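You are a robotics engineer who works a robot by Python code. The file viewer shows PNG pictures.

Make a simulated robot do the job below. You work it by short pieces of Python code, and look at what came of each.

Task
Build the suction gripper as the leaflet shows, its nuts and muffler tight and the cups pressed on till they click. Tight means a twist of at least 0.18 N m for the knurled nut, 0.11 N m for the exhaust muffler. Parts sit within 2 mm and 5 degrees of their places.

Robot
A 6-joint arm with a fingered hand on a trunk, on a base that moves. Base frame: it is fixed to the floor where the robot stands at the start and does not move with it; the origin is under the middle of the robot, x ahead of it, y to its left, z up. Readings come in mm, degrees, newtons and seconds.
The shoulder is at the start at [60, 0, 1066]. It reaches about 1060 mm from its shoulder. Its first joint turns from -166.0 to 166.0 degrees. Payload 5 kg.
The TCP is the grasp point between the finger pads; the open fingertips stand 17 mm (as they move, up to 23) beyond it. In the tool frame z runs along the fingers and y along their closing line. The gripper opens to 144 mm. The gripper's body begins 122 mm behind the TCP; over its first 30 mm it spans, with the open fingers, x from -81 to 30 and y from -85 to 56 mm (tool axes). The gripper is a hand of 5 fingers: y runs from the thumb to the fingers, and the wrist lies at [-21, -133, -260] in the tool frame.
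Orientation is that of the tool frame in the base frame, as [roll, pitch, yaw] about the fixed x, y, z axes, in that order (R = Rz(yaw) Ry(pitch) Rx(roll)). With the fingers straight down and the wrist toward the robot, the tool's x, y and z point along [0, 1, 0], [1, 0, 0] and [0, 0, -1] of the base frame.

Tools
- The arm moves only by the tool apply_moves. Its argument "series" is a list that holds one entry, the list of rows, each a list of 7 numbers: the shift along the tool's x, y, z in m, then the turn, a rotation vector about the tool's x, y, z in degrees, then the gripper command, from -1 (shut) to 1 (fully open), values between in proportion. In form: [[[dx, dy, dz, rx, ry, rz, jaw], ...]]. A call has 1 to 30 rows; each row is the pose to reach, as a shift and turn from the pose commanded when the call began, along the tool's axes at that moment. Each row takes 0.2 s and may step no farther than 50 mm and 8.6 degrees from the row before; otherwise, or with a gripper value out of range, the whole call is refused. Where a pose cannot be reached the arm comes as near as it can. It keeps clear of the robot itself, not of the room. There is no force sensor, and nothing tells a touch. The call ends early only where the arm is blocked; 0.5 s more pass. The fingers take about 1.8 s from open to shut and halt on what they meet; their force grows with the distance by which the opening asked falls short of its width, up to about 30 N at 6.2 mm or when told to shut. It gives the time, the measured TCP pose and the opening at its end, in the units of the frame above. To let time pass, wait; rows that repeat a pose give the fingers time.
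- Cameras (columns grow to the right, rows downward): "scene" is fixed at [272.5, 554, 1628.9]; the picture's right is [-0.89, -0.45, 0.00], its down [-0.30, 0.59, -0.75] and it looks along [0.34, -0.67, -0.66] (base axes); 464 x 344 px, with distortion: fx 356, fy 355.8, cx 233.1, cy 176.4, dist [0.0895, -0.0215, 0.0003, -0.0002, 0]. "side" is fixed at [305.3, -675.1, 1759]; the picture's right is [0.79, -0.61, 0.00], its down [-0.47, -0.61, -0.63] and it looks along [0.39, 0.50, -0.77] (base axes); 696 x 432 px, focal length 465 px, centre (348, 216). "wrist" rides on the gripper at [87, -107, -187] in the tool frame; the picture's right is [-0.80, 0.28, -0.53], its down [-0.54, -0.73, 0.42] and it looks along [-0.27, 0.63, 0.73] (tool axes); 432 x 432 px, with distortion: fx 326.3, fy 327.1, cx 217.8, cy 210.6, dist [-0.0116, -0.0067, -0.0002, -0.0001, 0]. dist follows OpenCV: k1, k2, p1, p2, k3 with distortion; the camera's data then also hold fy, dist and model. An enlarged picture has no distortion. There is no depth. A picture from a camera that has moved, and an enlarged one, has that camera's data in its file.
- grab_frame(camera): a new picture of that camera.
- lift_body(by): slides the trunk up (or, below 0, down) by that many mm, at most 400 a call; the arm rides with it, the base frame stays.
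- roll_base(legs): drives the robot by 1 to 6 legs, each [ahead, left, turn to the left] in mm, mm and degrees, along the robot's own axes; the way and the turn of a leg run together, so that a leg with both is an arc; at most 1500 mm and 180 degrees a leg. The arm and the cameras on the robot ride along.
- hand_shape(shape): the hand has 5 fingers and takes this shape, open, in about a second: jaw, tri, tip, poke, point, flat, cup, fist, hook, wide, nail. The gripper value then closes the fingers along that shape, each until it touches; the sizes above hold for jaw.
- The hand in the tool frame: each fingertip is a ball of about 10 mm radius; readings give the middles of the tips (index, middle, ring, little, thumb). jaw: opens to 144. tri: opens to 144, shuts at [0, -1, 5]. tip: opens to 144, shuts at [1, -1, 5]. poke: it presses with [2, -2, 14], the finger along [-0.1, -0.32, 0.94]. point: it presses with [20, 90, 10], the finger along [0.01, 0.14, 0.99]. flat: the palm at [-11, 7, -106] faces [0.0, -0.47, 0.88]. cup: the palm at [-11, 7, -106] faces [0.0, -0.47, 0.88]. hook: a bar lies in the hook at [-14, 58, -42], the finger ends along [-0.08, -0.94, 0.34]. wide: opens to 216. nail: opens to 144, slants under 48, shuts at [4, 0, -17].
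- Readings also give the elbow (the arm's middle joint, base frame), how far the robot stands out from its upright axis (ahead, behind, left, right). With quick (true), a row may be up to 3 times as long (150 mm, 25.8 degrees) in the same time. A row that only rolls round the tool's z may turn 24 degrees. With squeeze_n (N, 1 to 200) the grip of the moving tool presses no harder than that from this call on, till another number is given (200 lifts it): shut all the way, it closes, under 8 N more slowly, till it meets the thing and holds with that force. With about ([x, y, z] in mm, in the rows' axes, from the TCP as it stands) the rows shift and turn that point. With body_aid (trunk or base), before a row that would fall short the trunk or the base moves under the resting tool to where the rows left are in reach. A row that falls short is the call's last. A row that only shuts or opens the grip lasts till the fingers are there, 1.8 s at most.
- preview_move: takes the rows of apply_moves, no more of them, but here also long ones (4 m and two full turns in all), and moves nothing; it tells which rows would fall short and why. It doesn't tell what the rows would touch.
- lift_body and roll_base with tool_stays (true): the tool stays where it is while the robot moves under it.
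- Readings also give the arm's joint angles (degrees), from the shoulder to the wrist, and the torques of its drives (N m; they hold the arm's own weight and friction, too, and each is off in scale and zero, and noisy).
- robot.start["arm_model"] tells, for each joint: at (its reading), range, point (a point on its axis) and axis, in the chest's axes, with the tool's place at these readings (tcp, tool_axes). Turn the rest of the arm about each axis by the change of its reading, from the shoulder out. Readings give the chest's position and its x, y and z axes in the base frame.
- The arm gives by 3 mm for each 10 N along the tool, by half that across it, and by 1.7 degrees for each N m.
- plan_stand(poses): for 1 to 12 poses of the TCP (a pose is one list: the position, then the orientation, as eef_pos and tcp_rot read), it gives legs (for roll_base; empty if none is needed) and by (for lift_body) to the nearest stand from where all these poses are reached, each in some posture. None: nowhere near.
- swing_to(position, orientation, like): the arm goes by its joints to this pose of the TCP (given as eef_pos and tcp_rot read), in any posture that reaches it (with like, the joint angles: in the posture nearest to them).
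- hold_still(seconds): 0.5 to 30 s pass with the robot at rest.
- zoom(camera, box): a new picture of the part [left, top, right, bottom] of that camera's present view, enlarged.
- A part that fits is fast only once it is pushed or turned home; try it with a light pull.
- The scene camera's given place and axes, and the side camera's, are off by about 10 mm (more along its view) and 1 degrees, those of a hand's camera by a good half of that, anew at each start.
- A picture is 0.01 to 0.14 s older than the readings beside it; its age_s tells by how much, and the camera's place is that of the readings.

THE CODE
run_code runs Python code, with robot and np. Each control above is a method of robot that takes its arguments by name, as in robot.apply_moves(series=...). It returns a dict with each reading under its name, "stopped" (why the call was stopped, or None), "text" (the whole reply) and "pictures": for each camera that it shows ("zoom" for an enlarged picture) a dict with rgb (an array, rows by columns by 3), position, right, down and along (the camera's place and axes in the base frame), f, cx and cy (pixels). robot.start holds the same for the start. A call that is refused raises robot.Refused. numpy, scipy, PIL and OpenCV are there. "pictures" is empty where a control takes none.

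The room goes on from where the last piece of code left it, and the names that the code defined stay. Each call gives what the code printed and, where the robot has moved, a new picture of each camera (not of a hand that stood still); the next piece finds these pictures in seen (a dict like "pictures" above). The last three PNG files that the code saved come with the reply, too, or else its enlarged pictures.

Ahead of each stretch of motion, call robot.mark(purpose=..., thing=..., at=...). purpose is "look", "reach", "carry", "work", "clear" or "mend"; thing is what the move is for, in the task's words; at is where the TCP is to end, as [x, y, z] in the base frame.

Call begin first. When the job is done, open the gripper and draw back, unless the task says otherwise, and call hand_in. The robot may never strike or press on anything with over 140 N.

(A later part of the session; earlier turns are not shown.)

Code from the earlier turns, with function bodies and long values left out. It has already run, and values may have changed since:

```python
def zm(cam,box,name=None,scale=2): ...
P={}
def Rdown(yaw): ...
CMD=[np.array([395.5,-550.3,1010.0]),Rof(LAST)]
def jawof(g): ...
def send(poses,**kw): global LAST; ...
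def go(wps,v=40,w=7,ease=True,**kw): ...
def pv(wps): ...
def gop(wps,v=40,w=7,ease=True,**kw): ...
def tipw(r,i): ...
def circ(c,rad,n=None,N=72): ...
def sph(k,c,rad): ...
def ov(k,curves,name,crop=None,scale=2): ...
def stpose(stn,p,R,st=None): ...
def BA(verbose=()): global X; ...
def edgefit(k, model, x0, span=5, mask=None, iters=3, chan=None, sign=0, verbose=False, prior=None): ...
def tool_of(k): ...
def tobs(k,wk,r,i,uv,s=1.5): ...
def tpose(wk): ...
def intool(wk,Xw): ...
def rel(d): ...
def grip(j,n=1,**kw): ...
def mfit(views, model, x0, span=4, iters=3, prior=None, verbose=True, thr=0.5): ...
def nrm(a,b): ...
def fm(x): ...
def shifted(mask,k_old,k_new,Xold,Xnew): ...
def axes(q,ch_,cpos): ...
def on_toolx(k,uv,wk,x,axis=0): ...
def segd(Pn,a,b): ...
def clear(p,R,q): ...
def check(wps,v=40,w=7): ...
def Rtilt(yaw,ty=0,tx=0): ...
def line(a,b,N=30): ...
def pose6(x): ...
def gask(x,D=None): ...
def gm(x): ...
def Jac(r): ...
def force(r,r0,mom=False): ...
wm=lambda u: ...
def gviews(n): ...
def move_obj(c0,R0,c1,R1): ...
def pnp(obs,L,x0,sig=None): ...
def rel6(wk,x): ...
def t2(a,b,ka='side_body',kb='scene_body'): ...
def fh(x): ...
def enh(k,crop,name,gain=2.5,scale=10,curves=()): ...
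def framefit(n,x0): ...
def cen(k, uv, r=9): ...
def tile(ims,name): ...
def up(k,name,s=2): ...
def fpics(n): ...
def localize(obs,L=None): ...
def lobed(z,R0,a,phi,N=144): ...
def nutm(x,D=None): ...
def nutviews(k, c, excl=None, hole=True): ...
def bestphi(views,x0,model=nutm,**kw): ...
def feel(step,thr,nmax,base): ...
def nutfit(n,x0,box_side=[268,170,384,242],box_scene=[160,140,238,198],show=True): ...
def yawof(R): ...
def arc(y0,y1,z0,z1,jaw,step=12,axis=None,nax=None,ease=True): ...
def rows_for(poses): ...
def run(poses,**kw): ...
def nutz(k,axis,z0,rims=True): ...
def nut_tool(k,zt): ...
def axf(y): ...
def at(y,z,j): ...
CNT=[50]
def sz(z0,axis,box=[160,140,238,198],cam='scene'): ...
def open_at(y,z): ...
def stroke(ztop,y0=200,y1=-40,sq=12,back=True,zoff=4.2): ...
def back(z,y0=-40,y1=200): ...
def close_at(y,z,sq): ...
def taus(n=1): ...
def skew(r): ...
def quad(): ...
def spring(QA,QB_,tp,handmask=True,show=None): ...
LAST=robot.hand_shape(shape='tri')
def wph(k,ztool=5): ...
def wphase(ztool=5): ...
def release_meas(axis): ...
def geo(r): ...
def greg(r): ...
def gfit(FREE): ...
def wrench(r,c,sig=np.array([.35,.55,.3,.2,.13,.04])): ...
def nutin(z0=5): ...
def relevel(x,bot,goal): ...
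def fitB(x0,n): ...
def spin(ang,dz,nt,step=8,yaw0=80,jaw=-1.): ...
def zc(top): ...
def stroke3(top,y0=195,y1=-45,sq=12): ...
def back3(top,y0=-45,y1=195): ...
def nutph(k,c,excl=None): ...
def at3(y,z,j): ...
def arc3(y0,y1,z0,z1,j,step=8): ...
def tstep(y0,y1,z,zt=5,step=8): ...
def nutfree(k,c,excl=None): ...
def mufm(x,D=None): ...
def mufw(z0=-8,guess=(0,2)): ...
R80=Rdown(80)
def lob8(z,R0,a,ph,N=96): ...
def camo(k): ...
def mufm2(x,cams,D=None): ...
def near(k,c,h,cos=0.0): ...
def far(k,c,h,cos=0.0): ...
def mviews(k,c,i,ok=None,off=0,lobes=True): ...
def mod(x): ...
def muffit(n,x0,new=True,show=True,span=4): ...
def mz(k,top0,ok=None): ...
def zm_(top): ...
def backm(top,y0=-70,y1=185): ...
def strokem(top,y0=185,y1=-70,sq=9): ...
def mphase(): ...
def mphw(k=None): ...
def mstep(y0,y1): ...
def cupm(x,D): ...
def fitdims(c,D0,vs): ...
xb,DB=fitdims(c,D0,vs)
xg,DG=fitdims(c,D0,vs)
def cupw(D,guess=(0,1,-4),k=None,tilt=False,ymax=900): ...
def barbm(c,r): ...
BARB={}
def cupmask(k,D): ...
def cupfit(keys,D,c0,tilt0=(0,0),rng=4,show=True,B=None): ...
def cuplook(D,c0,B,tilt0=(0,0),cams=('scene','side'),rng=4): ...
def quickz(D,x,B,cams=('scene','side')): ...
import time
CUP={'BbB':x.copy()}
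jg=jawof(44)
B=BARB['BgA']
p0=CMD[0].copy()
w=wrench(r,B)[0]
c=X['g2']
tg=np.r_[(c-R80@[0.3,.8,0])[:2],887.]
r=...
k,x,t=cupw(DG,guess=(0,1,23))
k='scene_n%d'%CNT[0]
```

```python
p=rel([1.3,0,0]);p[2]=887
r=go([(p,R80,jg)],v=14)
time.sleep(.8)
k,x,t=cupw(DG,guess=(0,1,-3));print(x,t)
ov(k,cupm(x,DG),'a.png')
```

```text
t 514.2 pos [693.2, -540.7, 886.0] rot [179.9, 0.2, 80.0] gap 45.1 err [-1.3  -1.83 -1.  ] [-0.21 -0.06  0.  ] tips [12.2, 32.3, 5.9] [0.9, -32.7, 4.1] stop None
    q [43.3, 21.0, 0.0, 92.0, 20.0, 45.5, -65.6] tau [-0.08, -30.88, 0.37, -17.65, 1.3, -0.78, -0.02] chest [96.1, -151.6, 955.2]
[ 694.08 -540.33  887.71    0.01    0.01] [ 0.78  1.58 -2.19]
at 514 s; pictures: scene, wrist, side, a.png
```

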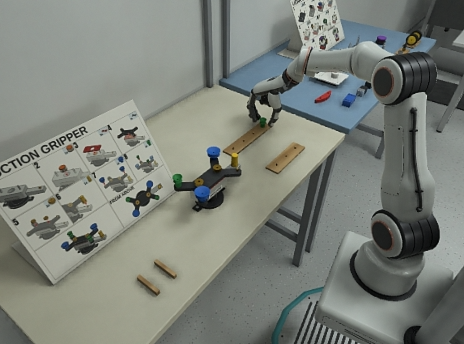

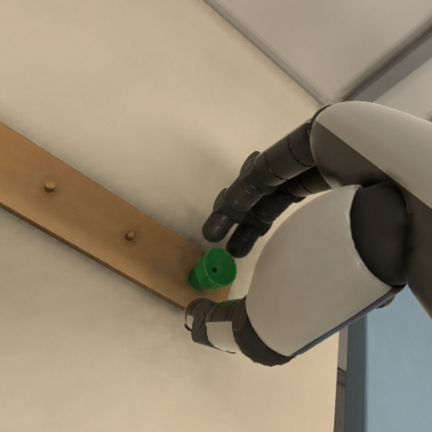

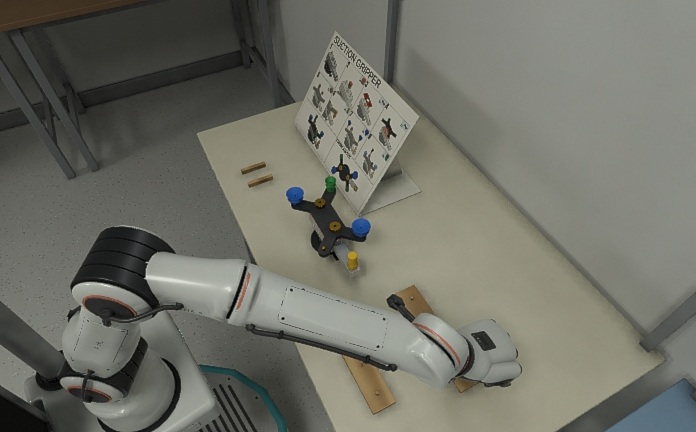

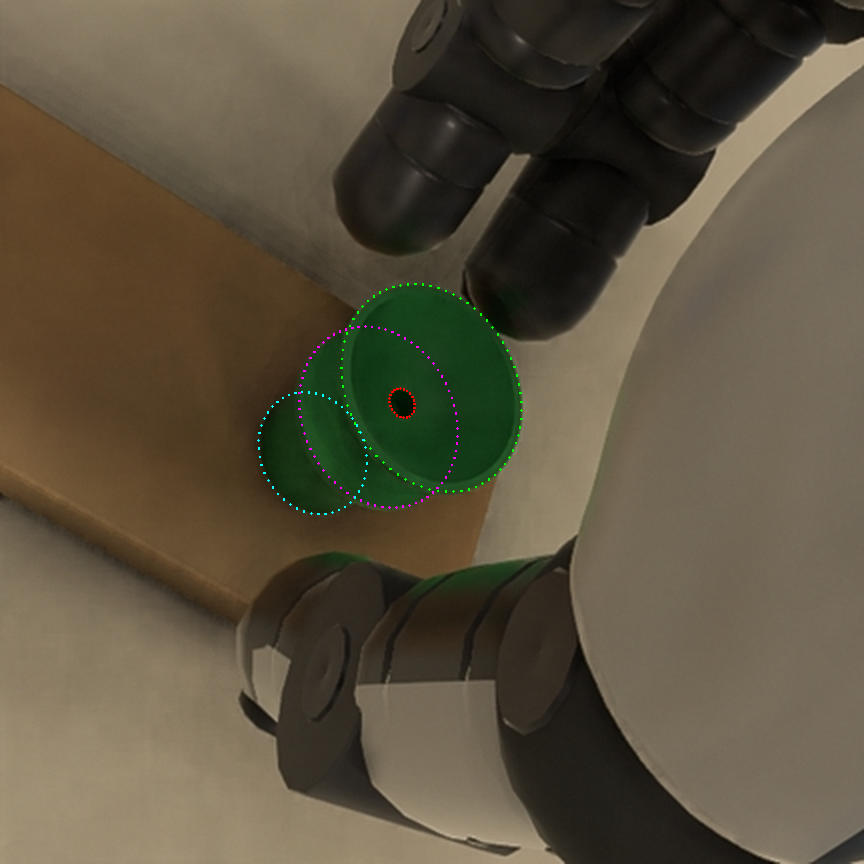

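```python
r=send([(rel([.5,.7,.3]),R80,-1.)],squeeze_n=7)
r=send([(CMD[0],R80,-1.)]);print(r['finger_gap'],r['fingertips'])
time.sleep(.4)
k,xw,t=cupw(DG,guess=(0,1,-3),tilt=True);print(xw,t)
B=BARB['BgB'];R78=Rdown(78)
tg=np.r_[(B-R78@[0,-.5,0])[:2],980.];print(tg)
p0=CMD[0].copy()
wps=[(p0+[0,0,15],R80,-1.),(np.array([684,-490,950.]),80,-1.),(np.array([640,-300,998.]),79,-1.),(np.r_[tg[:2]+[0,-8],994],78,-1.),(tg,78,-1.)]
ok=r['finger_gap']<20 and np.hypot(*xw[3:5])<9
if ok:
    robot.mark(purpose='carry',thing='second green suction cup',at=list(map(float,tg)))
    r=send([(p0+[0,0,z],R80,-1.) for z in (3,8,15)],squeeze_n=11);print(wrench(r,CMD[0])[0],r['finger_gap'],r['fingertips'])
    k,xw,t=cupw(DG,guess=(0,1,-3),tilt=True);print(xw,t)
if ok and np.hypot(*xw[3:5])<9 and abs(t[2]+3)<4:
    r=gop(wps[1:],v=32)
    time.sleep(.8)
    BC=[198,135,276,193];BS=[265,205,381,277]
    k,xw,t=cupw(DG,guess=(0,1,-3),tilt=True);print(xw,t)
    x,bot,ks=cuplook(DG,B+[0,0,37],B)
else: ov(k,cupm(xw,DG),'a.png')
```

```text
12.4 [[12.4, 15.6, 5.7], [-12.1, 14.0, 6.3], [-35.5, -8.6, -90.2], [-52.3, -9.9, -97.7], [-0.4, -20.2, 3.8]]
[ 695.81 -538.68  887.66   -2.16    0.03] [ 1.25  0.59 -2.51]
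[ 619.91 -176.45  980.  ]
[ 0.21 -0.2  -0.18 -0.05] 12.4 [[12.0, 15.8, 5.6], [-13.6, 13.5, 6.3], [-36.2, -5.1, -93.3], [-51.8, -7.9, -100.8], [1.3, -20.3, 4.0]]
[ 695.   -537.42  902.15   -1.47    2.07] [ 1.17  1.04 -2.29]
t 521.4 pos [619.0, -174.7, 978.5] rot [-179.9, 0.4, 78.2] gap 12.0 err [-0.91  1.75 -1.5 ] [-0.37  0.18  0.2 ] tips [13.1, 15.7, 6.5] [-1.5, -19.8, 3.9] stop None
    q [2.4, -18.8, 0.0, 123.1, -20.8, 45.9, 2.0] tau [0.24, -13.66, 0.09, -18.76, -0.32, -1.99, -0.09] chest [95.3, -150.6, 956.1]
[ 620.62 -176.36  980.63   -0.66    2.44] [ 0.78  1.62 -1.49]
[('scene_c208', 0, 45, 0.37), ('scene_c208', 1, 18, 0.27), ('scene_c208', 2, 25, 0.38), ('side_c208', 0, 26, 0.88), ('side_c208', 1, 11, 0.43), ('side_c208', 2, 22, 0.2)]
cup [ 621.17 -175.56  980.4     1.93    3.4 ] bottom [ 619.27 -174.48  948.56] ('off', array([-0.15,  1.86,  5.61]))
at 521 s; pictures: scene, wrist, side, a.png
```

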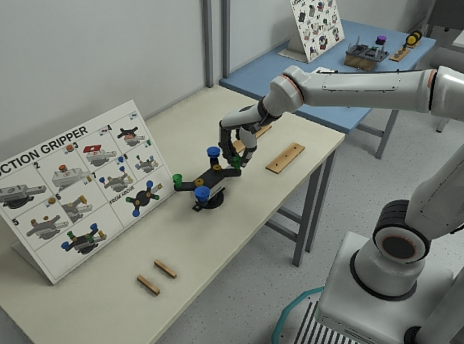

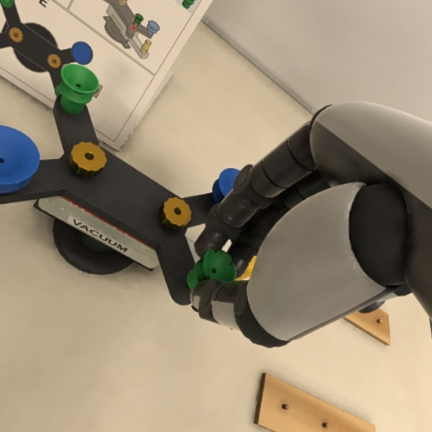

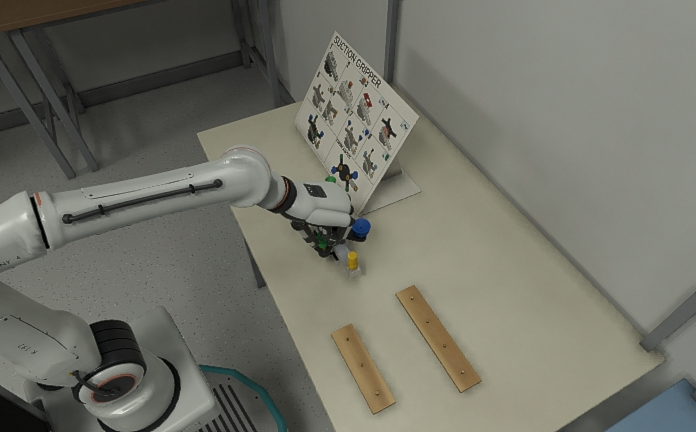

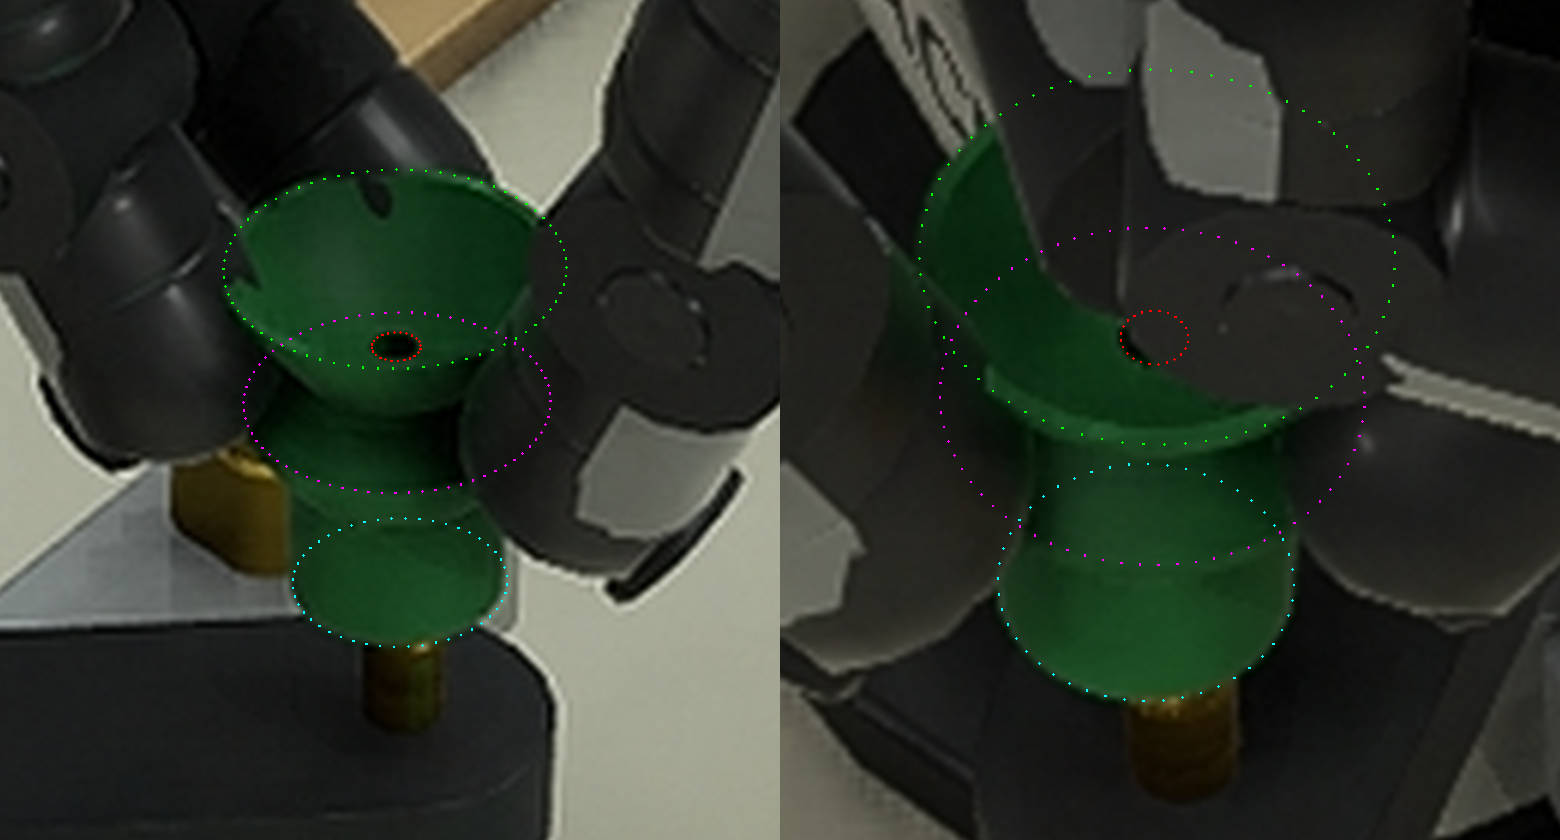

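```python
p,R=relevel(x*[1,1,1,.8,1],bot,B+[1.2,.2,.5])
robot.mark(purpose='carry',thing='second green suction cup',at=list(map(float,p)))
r=go([(p,R,-1.)],v=2.5,w=1.5)
time.sleep(.8)
x,bot,ks=cuplook(DG,B+[0,0,33],B);print(wrench(LAST,B)[0])
```

```text
t 523.4 pos [619.0, -178.0, 973.2] rot [176.5, 0.7, 78.0] gap 13.0 err [-0.38 -0.74 -1.72] [0.13 0.13 0.02] tips [11.9, 15.8, 5.2] [-1.5, -19.8, 3.9] stop None
    q [2.1, -21.1, 0.0, 127.1, -22.1, 40.1, 6.1] tau [-0.55, -12.03, 0.2, -18.83, -0.69, -1.84, -0.07] chest [95.3, -150.5, 956.1]
[('scene_c209', 0, 47, 0.21), ('scene_c209', 1, 21, 0.2), ('scene_c209', 2, 23, 0.2), ('side_c209', 0, 15, 0.58), ('side_c209', 1, 14, 0.61), ('side_c209', 2, 21, 0.19)]
cup [ 619.76 -177.71  974.21    1.48    0.26] bottom [ 619.62 -176.88  942.3 ] ('off', array([ 0.2 , -0.54, -0.65]))
[ 1.36 -0.05 -0.53 -0.  ]
at 523 s; pictures: scene, wrist, side, a.png
```

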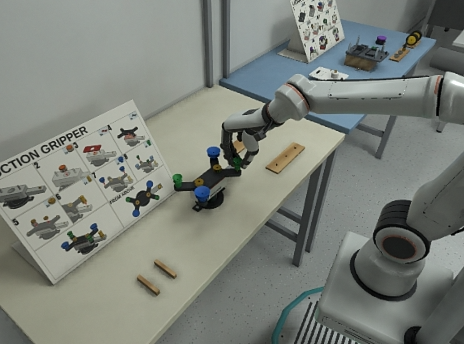

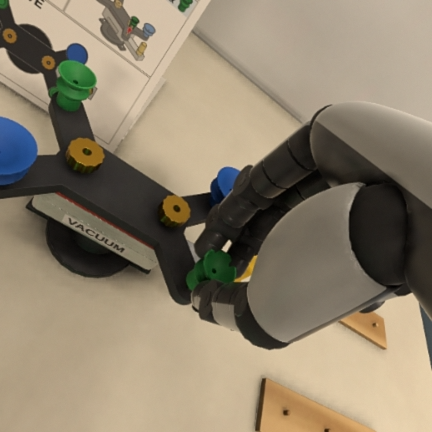

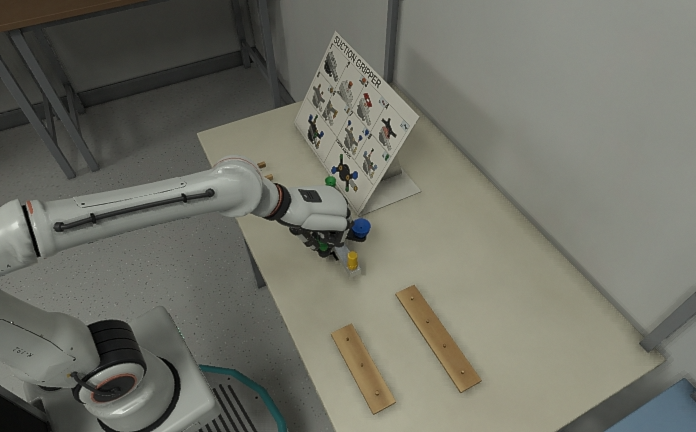

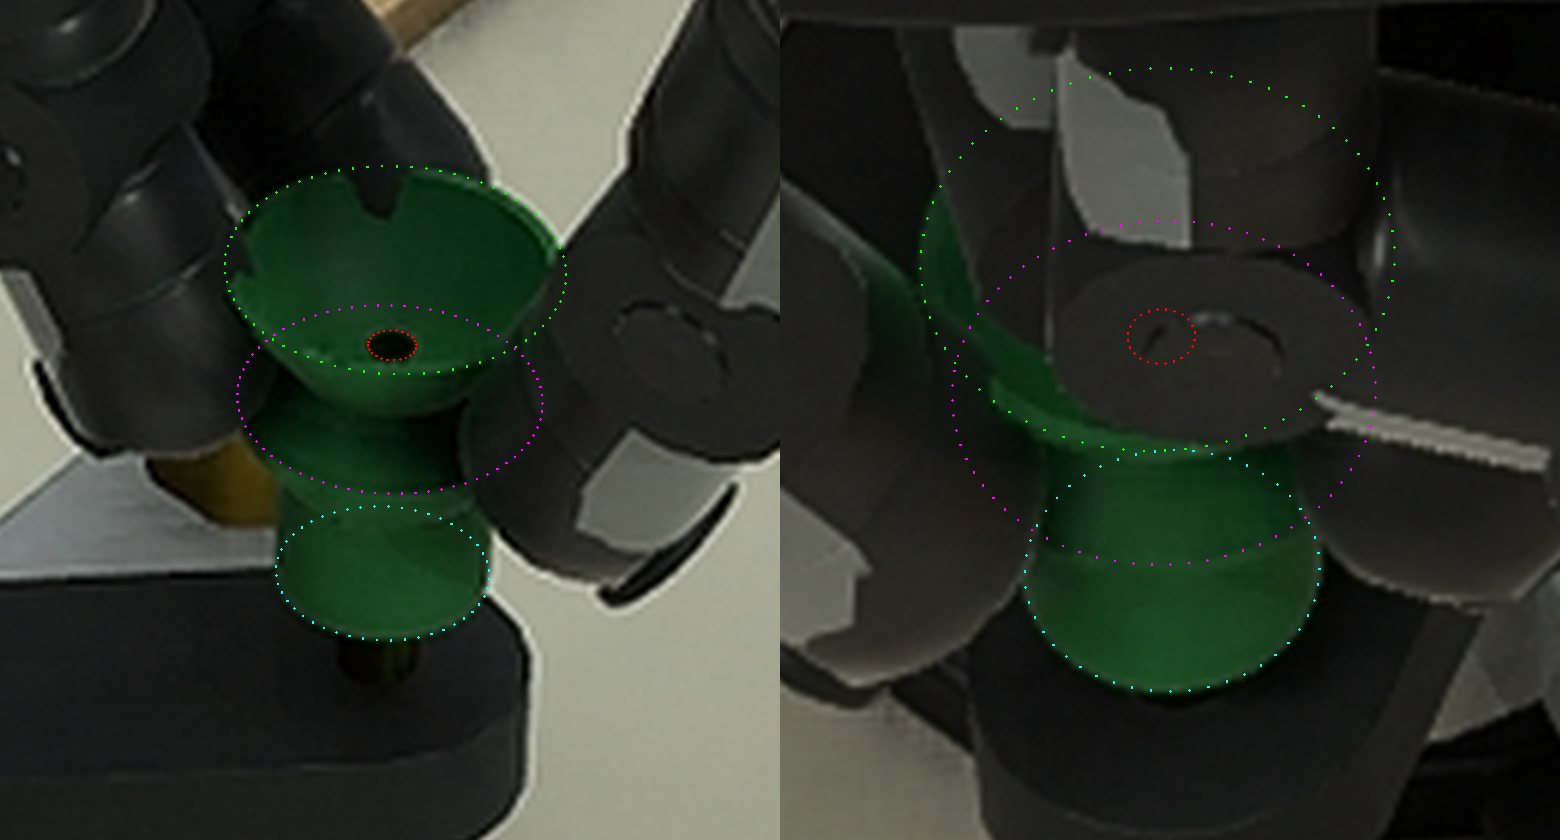

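```python
p0,R=relevel(np.r_[x[:3],.8,0],bot,bot+[0,.4,0])
robot.mark(purpose='work',thing='second green suction cup',at=list(map(float,p0-[0,0,11])))
r=send([(p0+[0,0,-z],R,-1.) for z in (1,3,5.5)],squeeze_n=14)
w=wrench(r,B)[0];print(r['time'],CMD[0].round(1),r['eef_pos'],r['tcp_rot'],r['finger_gap'],w)
time.sleep(.4)
x,bot,ks=cuplook(DG,B+[0,0,28],B)
```

```text
524.5 [ 619.4 -176.4  969.4] [619.1, -175.6, 971.8] [176.2, 1.7, 78.0] 13.4 [-1.03 -1.55  4.01  0.05]
[('scene_c210', 0, 51, 0.35), ('scene_c210', 1, 18, 0.09), ('scene_c210', 2, 21, 0.21), ('side_c210', 0, 15, 0.68), ('side_c210', 1, 9, 0.24), ('side_c210', 2, 22, 0.17)]
cup [ 619.71 -176.35  971.98   -0.73    0.15] bottom [ 619.62 -176.76  940.07] ('off', array([ 0.2 , -0.41, -2.88]))
at 524 s; pictures: scene, wrist, side, a.png
```

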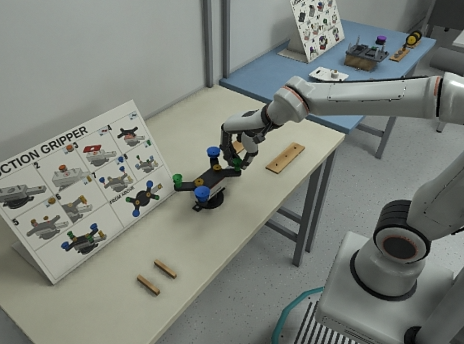

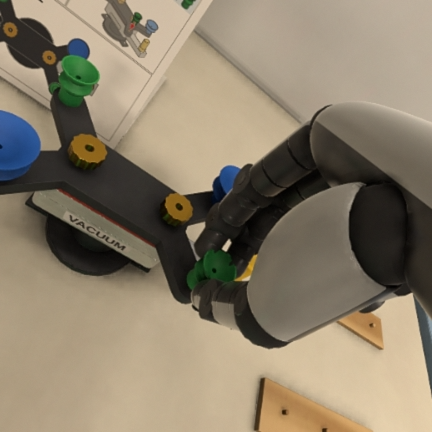

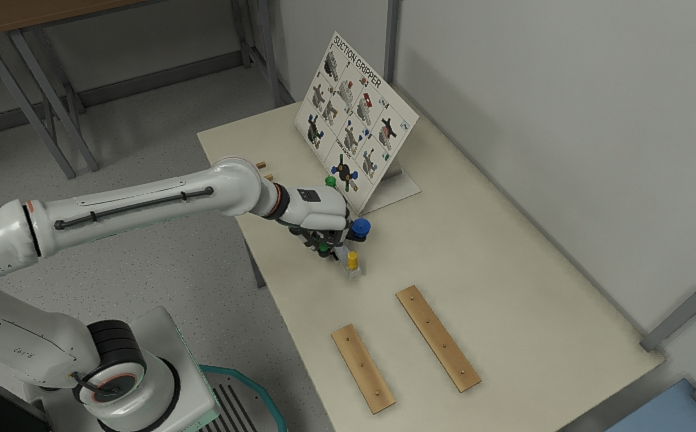

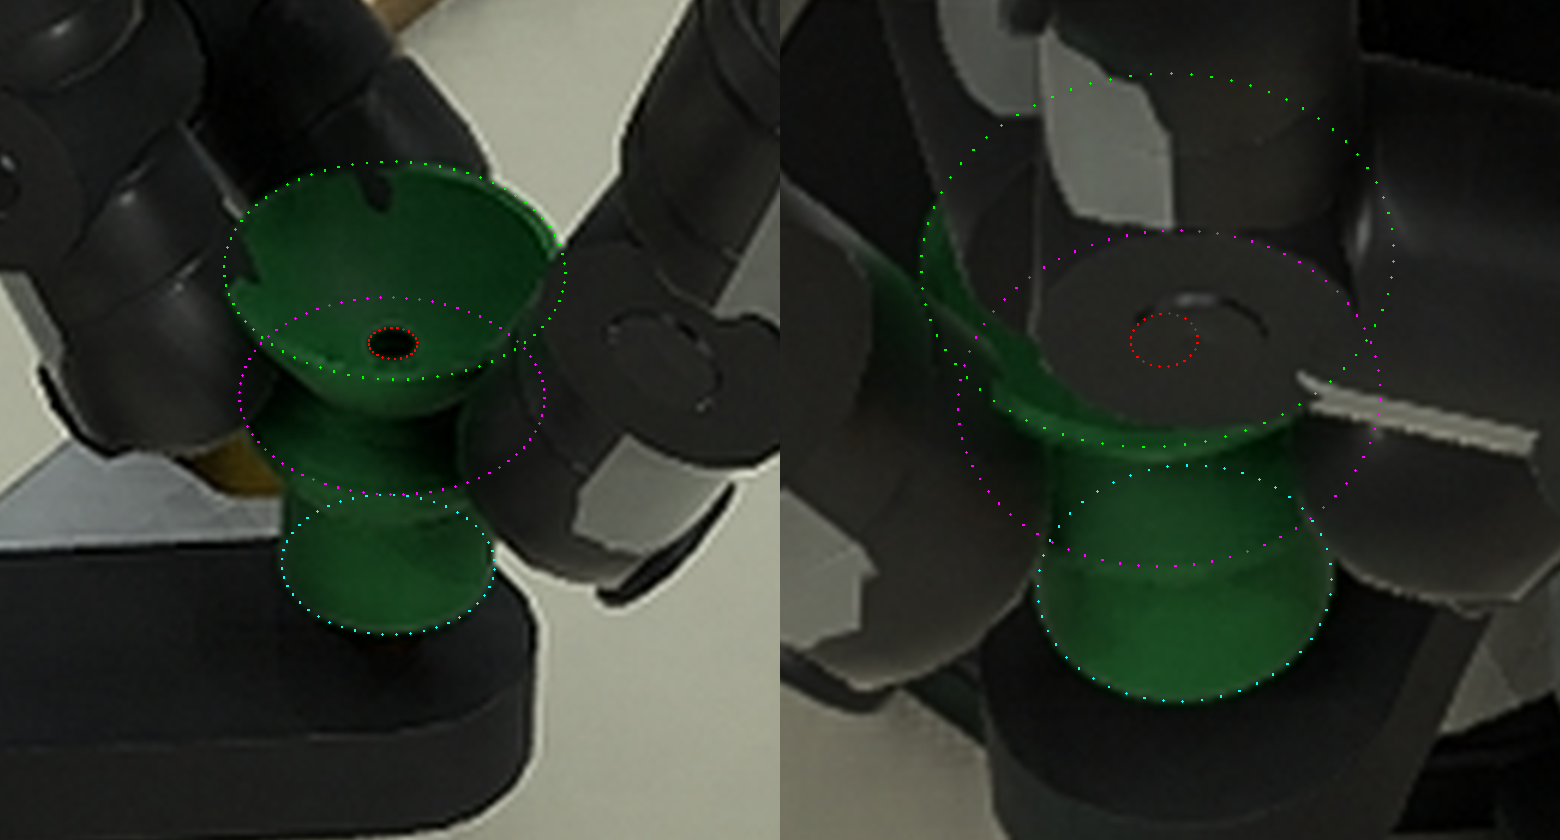

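```python
p0=CMD[0]+[0,-.3,0]
r=send([(np.r_[p0[:2],z],CMD[1],-1.) for z in (966.7,964,961,958.5,956.5)])
w=wrench(r,B)[0];print(r['time'],CMD[0].round(1),r['eef_pos'],r['tcp_rot'],r['finger_gap'],w)
time.sleep(.3)
x,bot,ks=cuplook(DG,B+[0,0,23],B)
```

```text
525.7 [ 619.4 -176.7  956.5] [618.2, -177.8, 962.0] [175.8, 1.7, 78.1] 13.3 [-3.42  0.85 15.74  0.01]
[('scene_c211', 0, 52, 0.24), ('scene_c211', 1, 20, 0.19), ('scene_c211', 2, 20, 0.21), ('side_c211', 0, 7, 1.11), ('side_c211', 1, 11, 0.34), ('side_c211', 2, 22, 0.2)]
cup [ 619.92 -176.8   964.63   -0.08    0.42] bottom [ 619.68 -176.84  932.71] ('off', array([  0.26,  -0.5 , -10.23]))
at 526 s; pictures: scene, wrist, side, a.png
```

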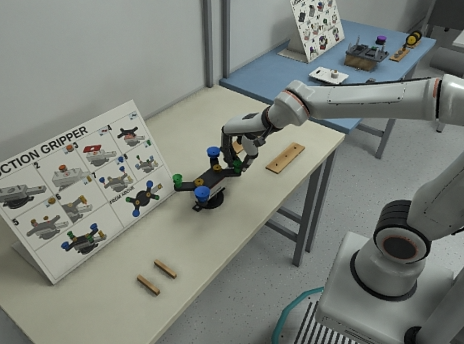

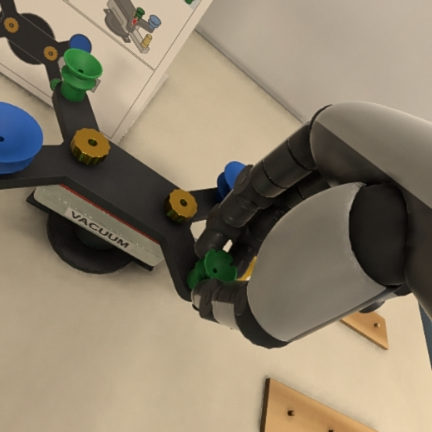

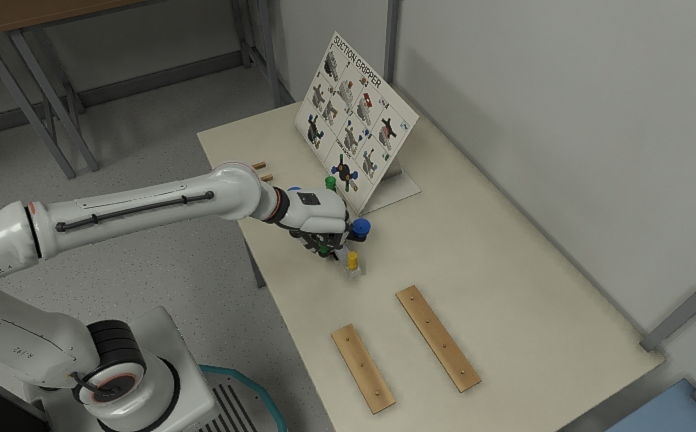

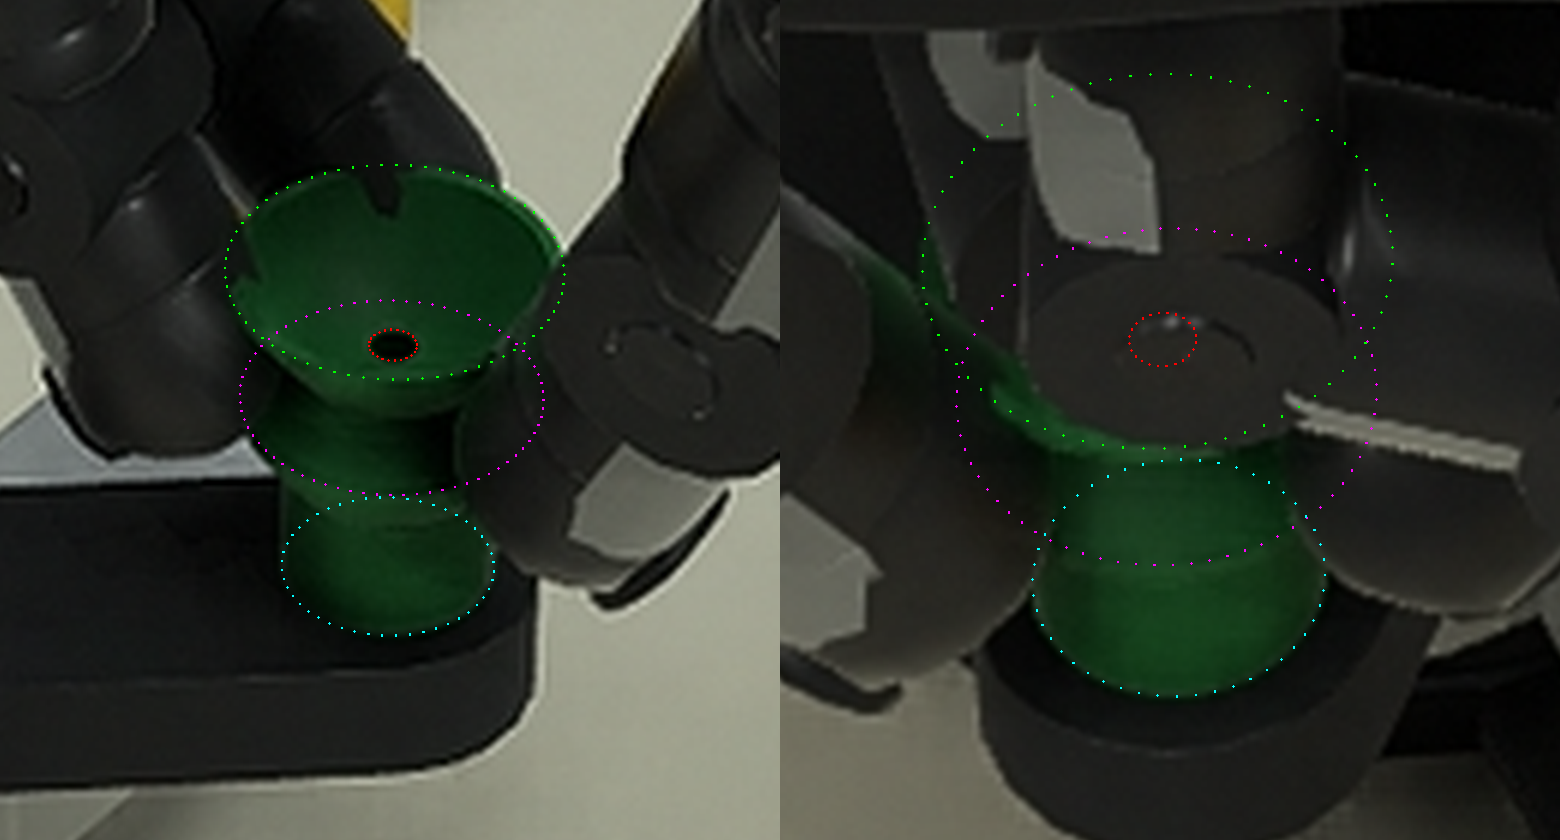

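```python
robot.mark(purpose='work',thing='second green suction cup (light pull)',at=[619.2,-176.7,965])
r=send([(np.array([619.2,-176.7,z]),CMD[1],-1.) for z in (960.5,965,968.3)])
time.sleep(.4)
print(r['time'],CMD[0].round(1),r['eef_pos'],r['tcp_rot'],r['finger_gap'],wrench(r,B)[0])
x,bot,ks=cuplook(DG,B+[0,0,21.5],B)
```

```text
526.8 [ 619.2 -176.7  968.3] [618.7, -177.7, 965.1] [176.3, 1.8, 78.1] 12.6 [-0.77 -1.88 -7.79  0.08]
[('scene_c212', 0, 40, 0.44), ('scene_c212', 1, 21, 0.21), ('scene_c212', 2, 22, 0.22), ('side_c212', 0, 21, 1.12), ('side_c212', 1, 13, 0.33), ('side_c212', 2, 22, 0.16)]
cup [ 619.66 -177.12  964.7     0.71   -0.01] bottom [ 619.67 -176.73  932.78] ('off', array([  0.25,  -0.38, -10.16]))
at 527 s; pictures: scene, wrist, side, a.png
```

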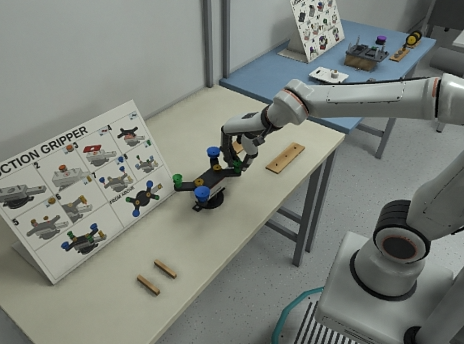

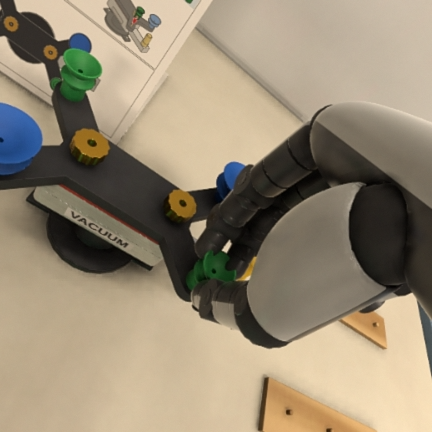

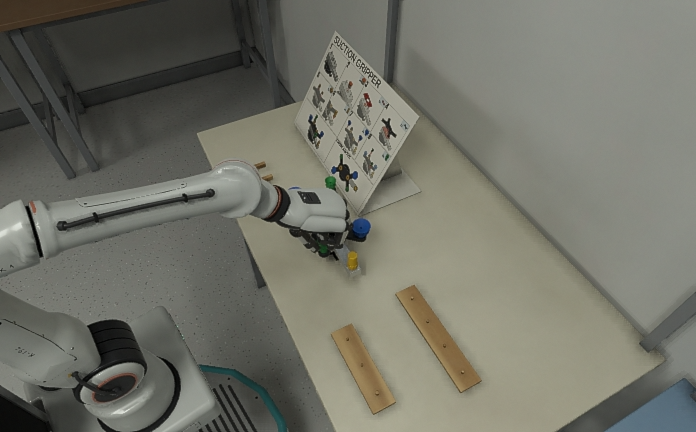

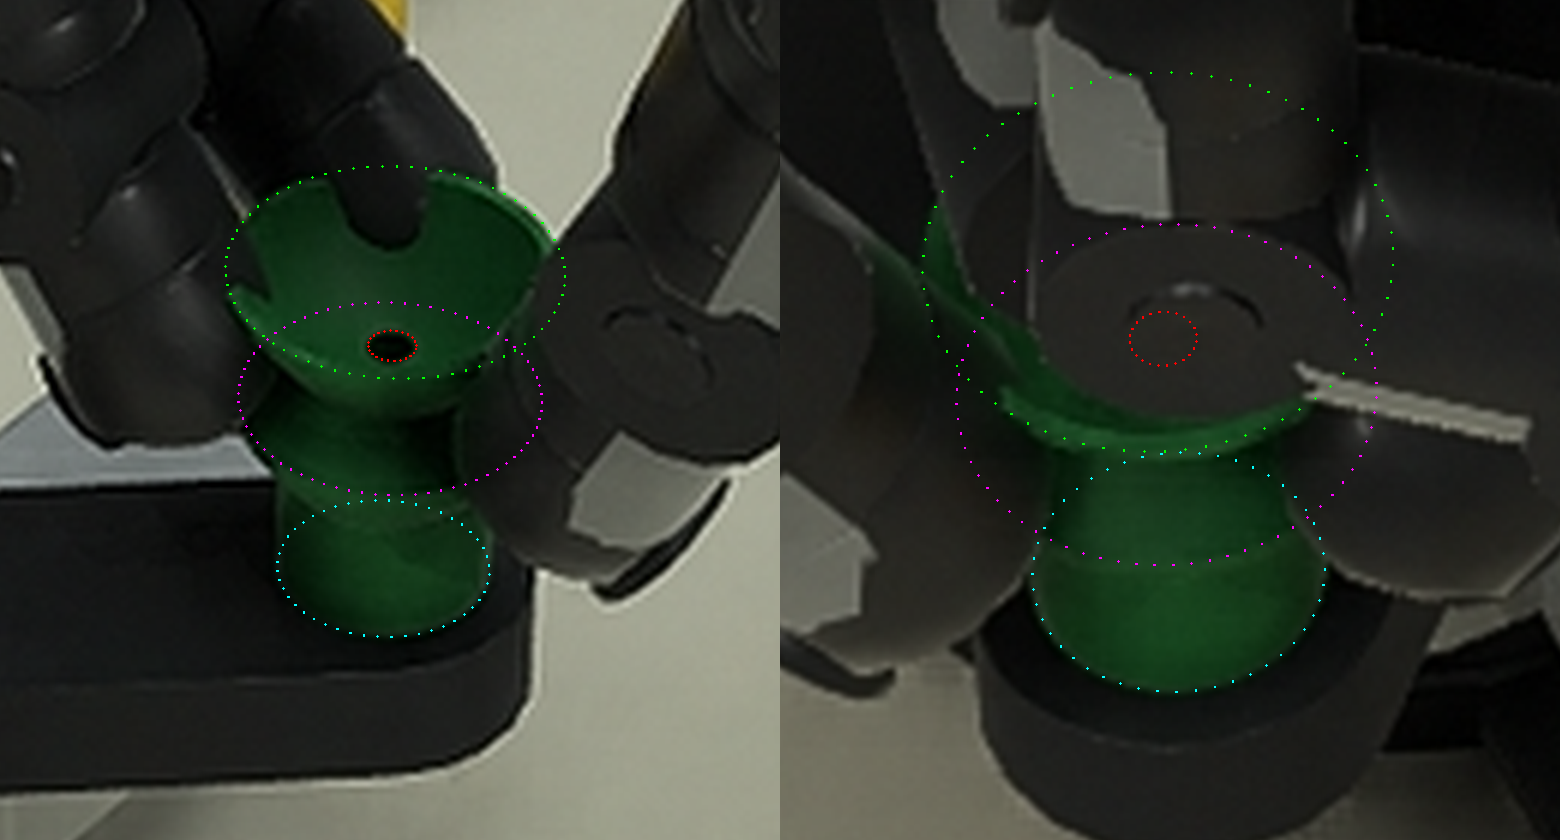

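```python
CUP['BgB']=x.copy()
end=np.array([600.,-330,1075])
robot.mark(purpose='clear',thing='finished suction gripper',at=list(map(float,end)))
send([(np.r_[CMD[0][:2],965.],CMD[1],-1.)])
r=send([(CMD[0],CMD[1],jg)]);print(r['finger_gap'],r['eef_pos'])
r=gop([(np.r_[CMD[0][:2],997],CMD[1],jg),(np.array([612,-215,1040]),78,jawof(70)),(end,75,1.)],v=30,squeeze_n=200)
time.sleep(1)
CNT[0]+=1;k='scene_n%d'%CNT[0];P[k]=zm('scene',[168,143,246,201],'b.png');kf=k
print(nutph(k,np.array([685.6,-68.2,948.0])),nutph(k,np.array([672.0,-147.15,947.9])),mz(k,943))
P['sidef']=zm('side',[262,168,410,284],'c.png')
```

```text
44.6 [619.4, -178.5, 963.9]
t 532.1 pos [599.6, -329.1, 1073.6] rot [180.0, 0.3, 75.1] gap 144.1 err [-0.4  0.9 -1.4] [-0.29  0.08  0.1 ] tips [12.2, 81.1, 5.0] [0.3, -82.8, 3.6] stop None
    q [27.2, -16.2, 0.0, 107.8, -7.1, 61.2, -32.6] tau [-0.81, -15.13, 0.57, -18.86, 0.52, -1.78, -0.05] chest [95.1, -150.9, 955.4]
[685.6  -68.2  948.03  15.77] [ 672.   -147.15  947.88   20.32] (np.float64(943.26), np.float64(5.0))
at 532 s; pictures: scene, wrist, side, b.png, c.png
```

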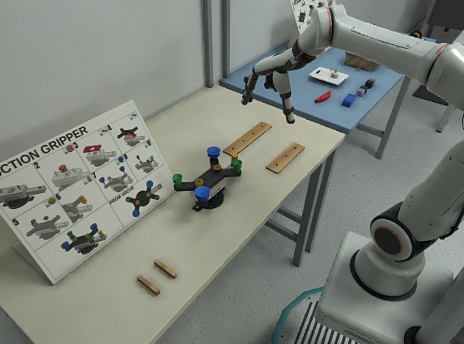

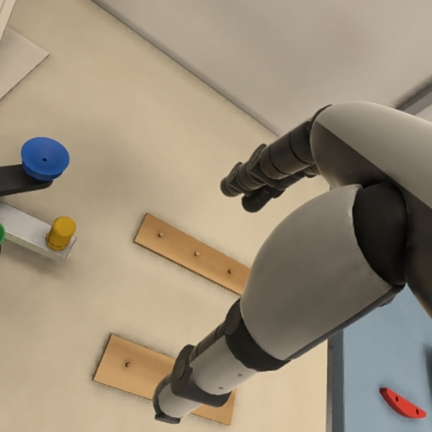

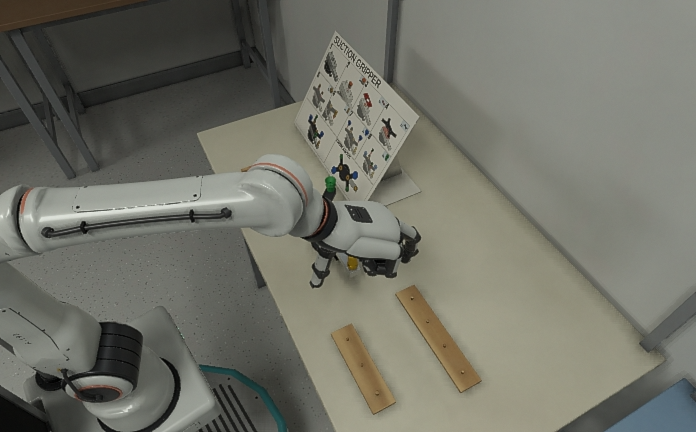

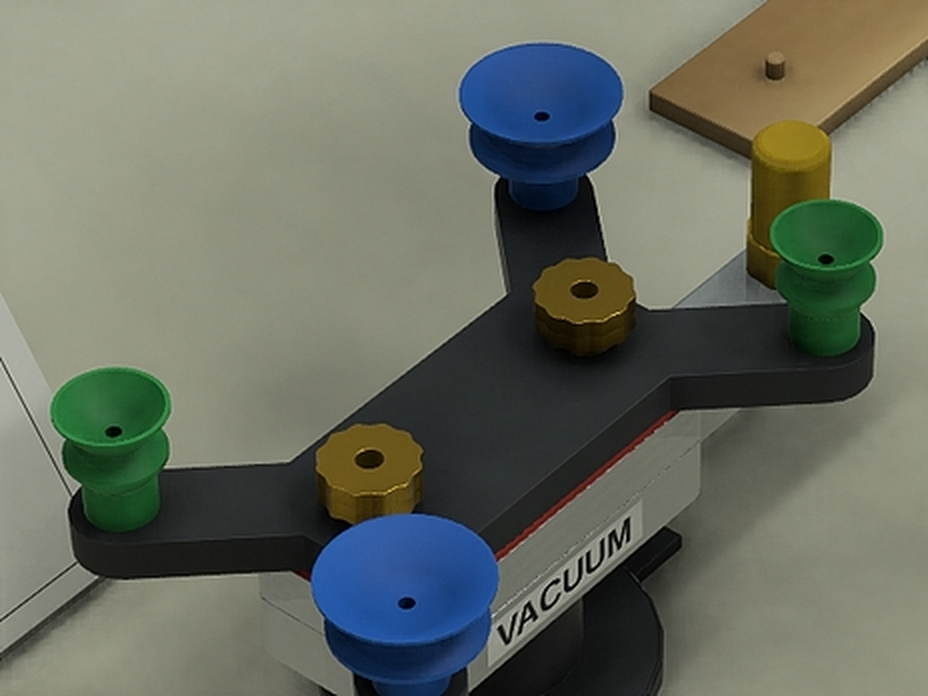

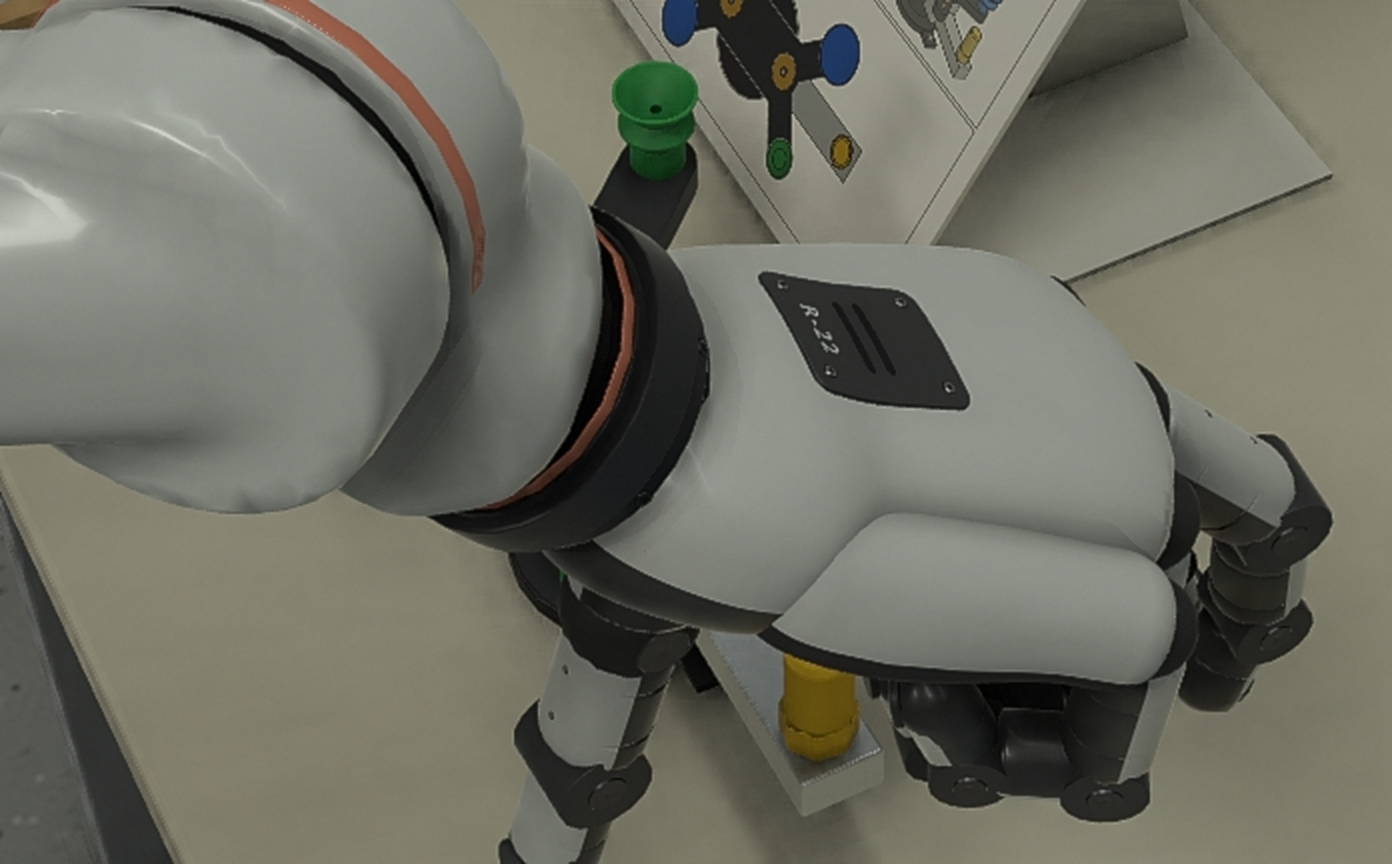

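```python
P['fin']=zm('scene',[166,140,256,208])
L=[]
for n,D in (('BbA',DB),('BbB',DB),('BgA',DG),('BgB',DG)):
    c=np.r_[CUP[n][:3],0,0];L+=cupm(c,D);print(n,CUP[n].round(1))
ov('fin',L,'a.png')
P['lf']=zm('scene',[40,160,190,272],'b.png')
```

```text
BbA [646.9 -23.1 964.8  -0.   -0.5]
BbB [ 710.2 -192.9  964.6    0.6   -0.4]
BgA [737.5 -39.1 964.9   0.5  -0.1]
BgB [ 619.7 -177.1  964.7    0.7   -0. ]
at 532 s; pictures: a.png, b.png
```

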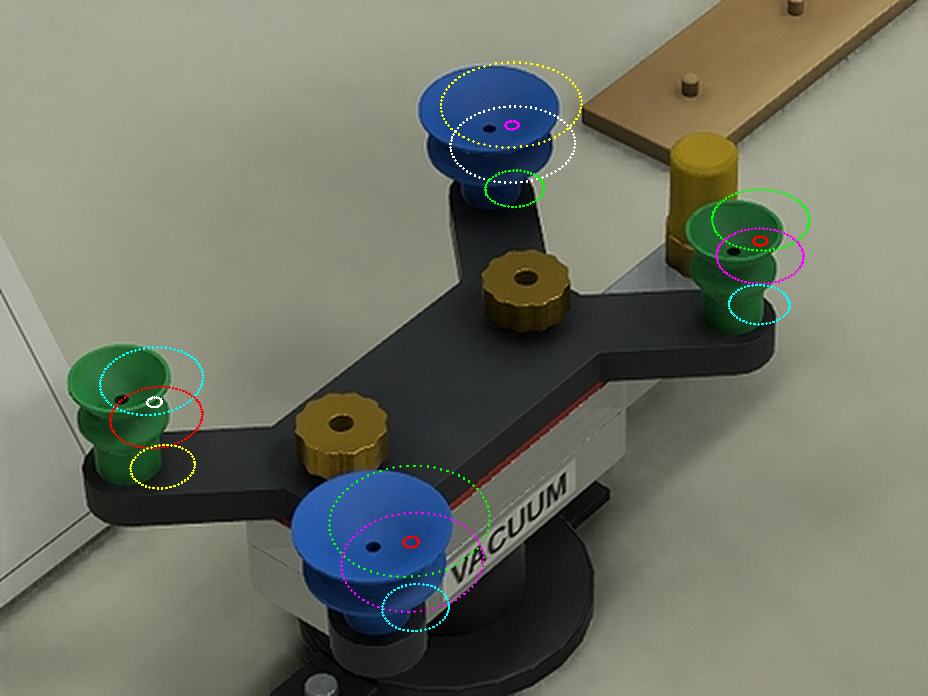

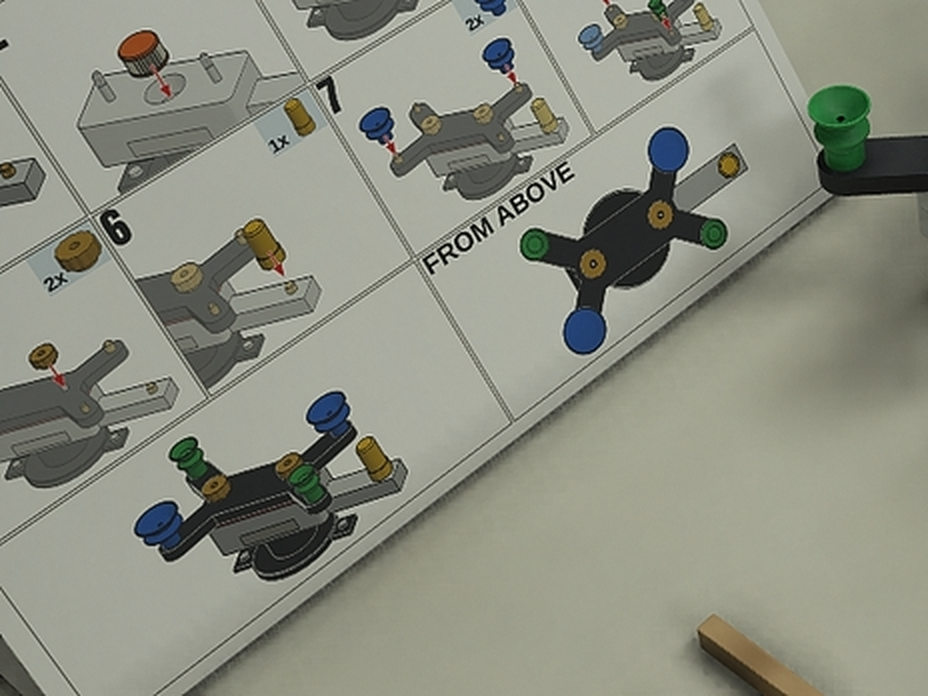

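```python
P['scene_fin']=P['fin']
ov('scene_fin',L,'a.png')
```

```text
at 532 s; pictures: a.png
```

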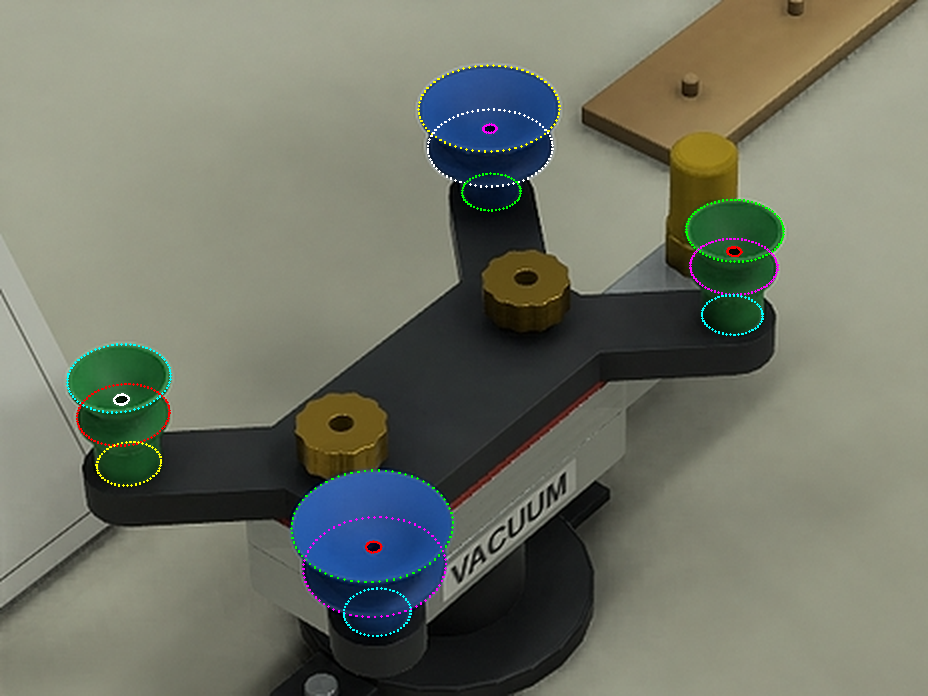

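Request:
hand_in()

```text
Handed in.
```

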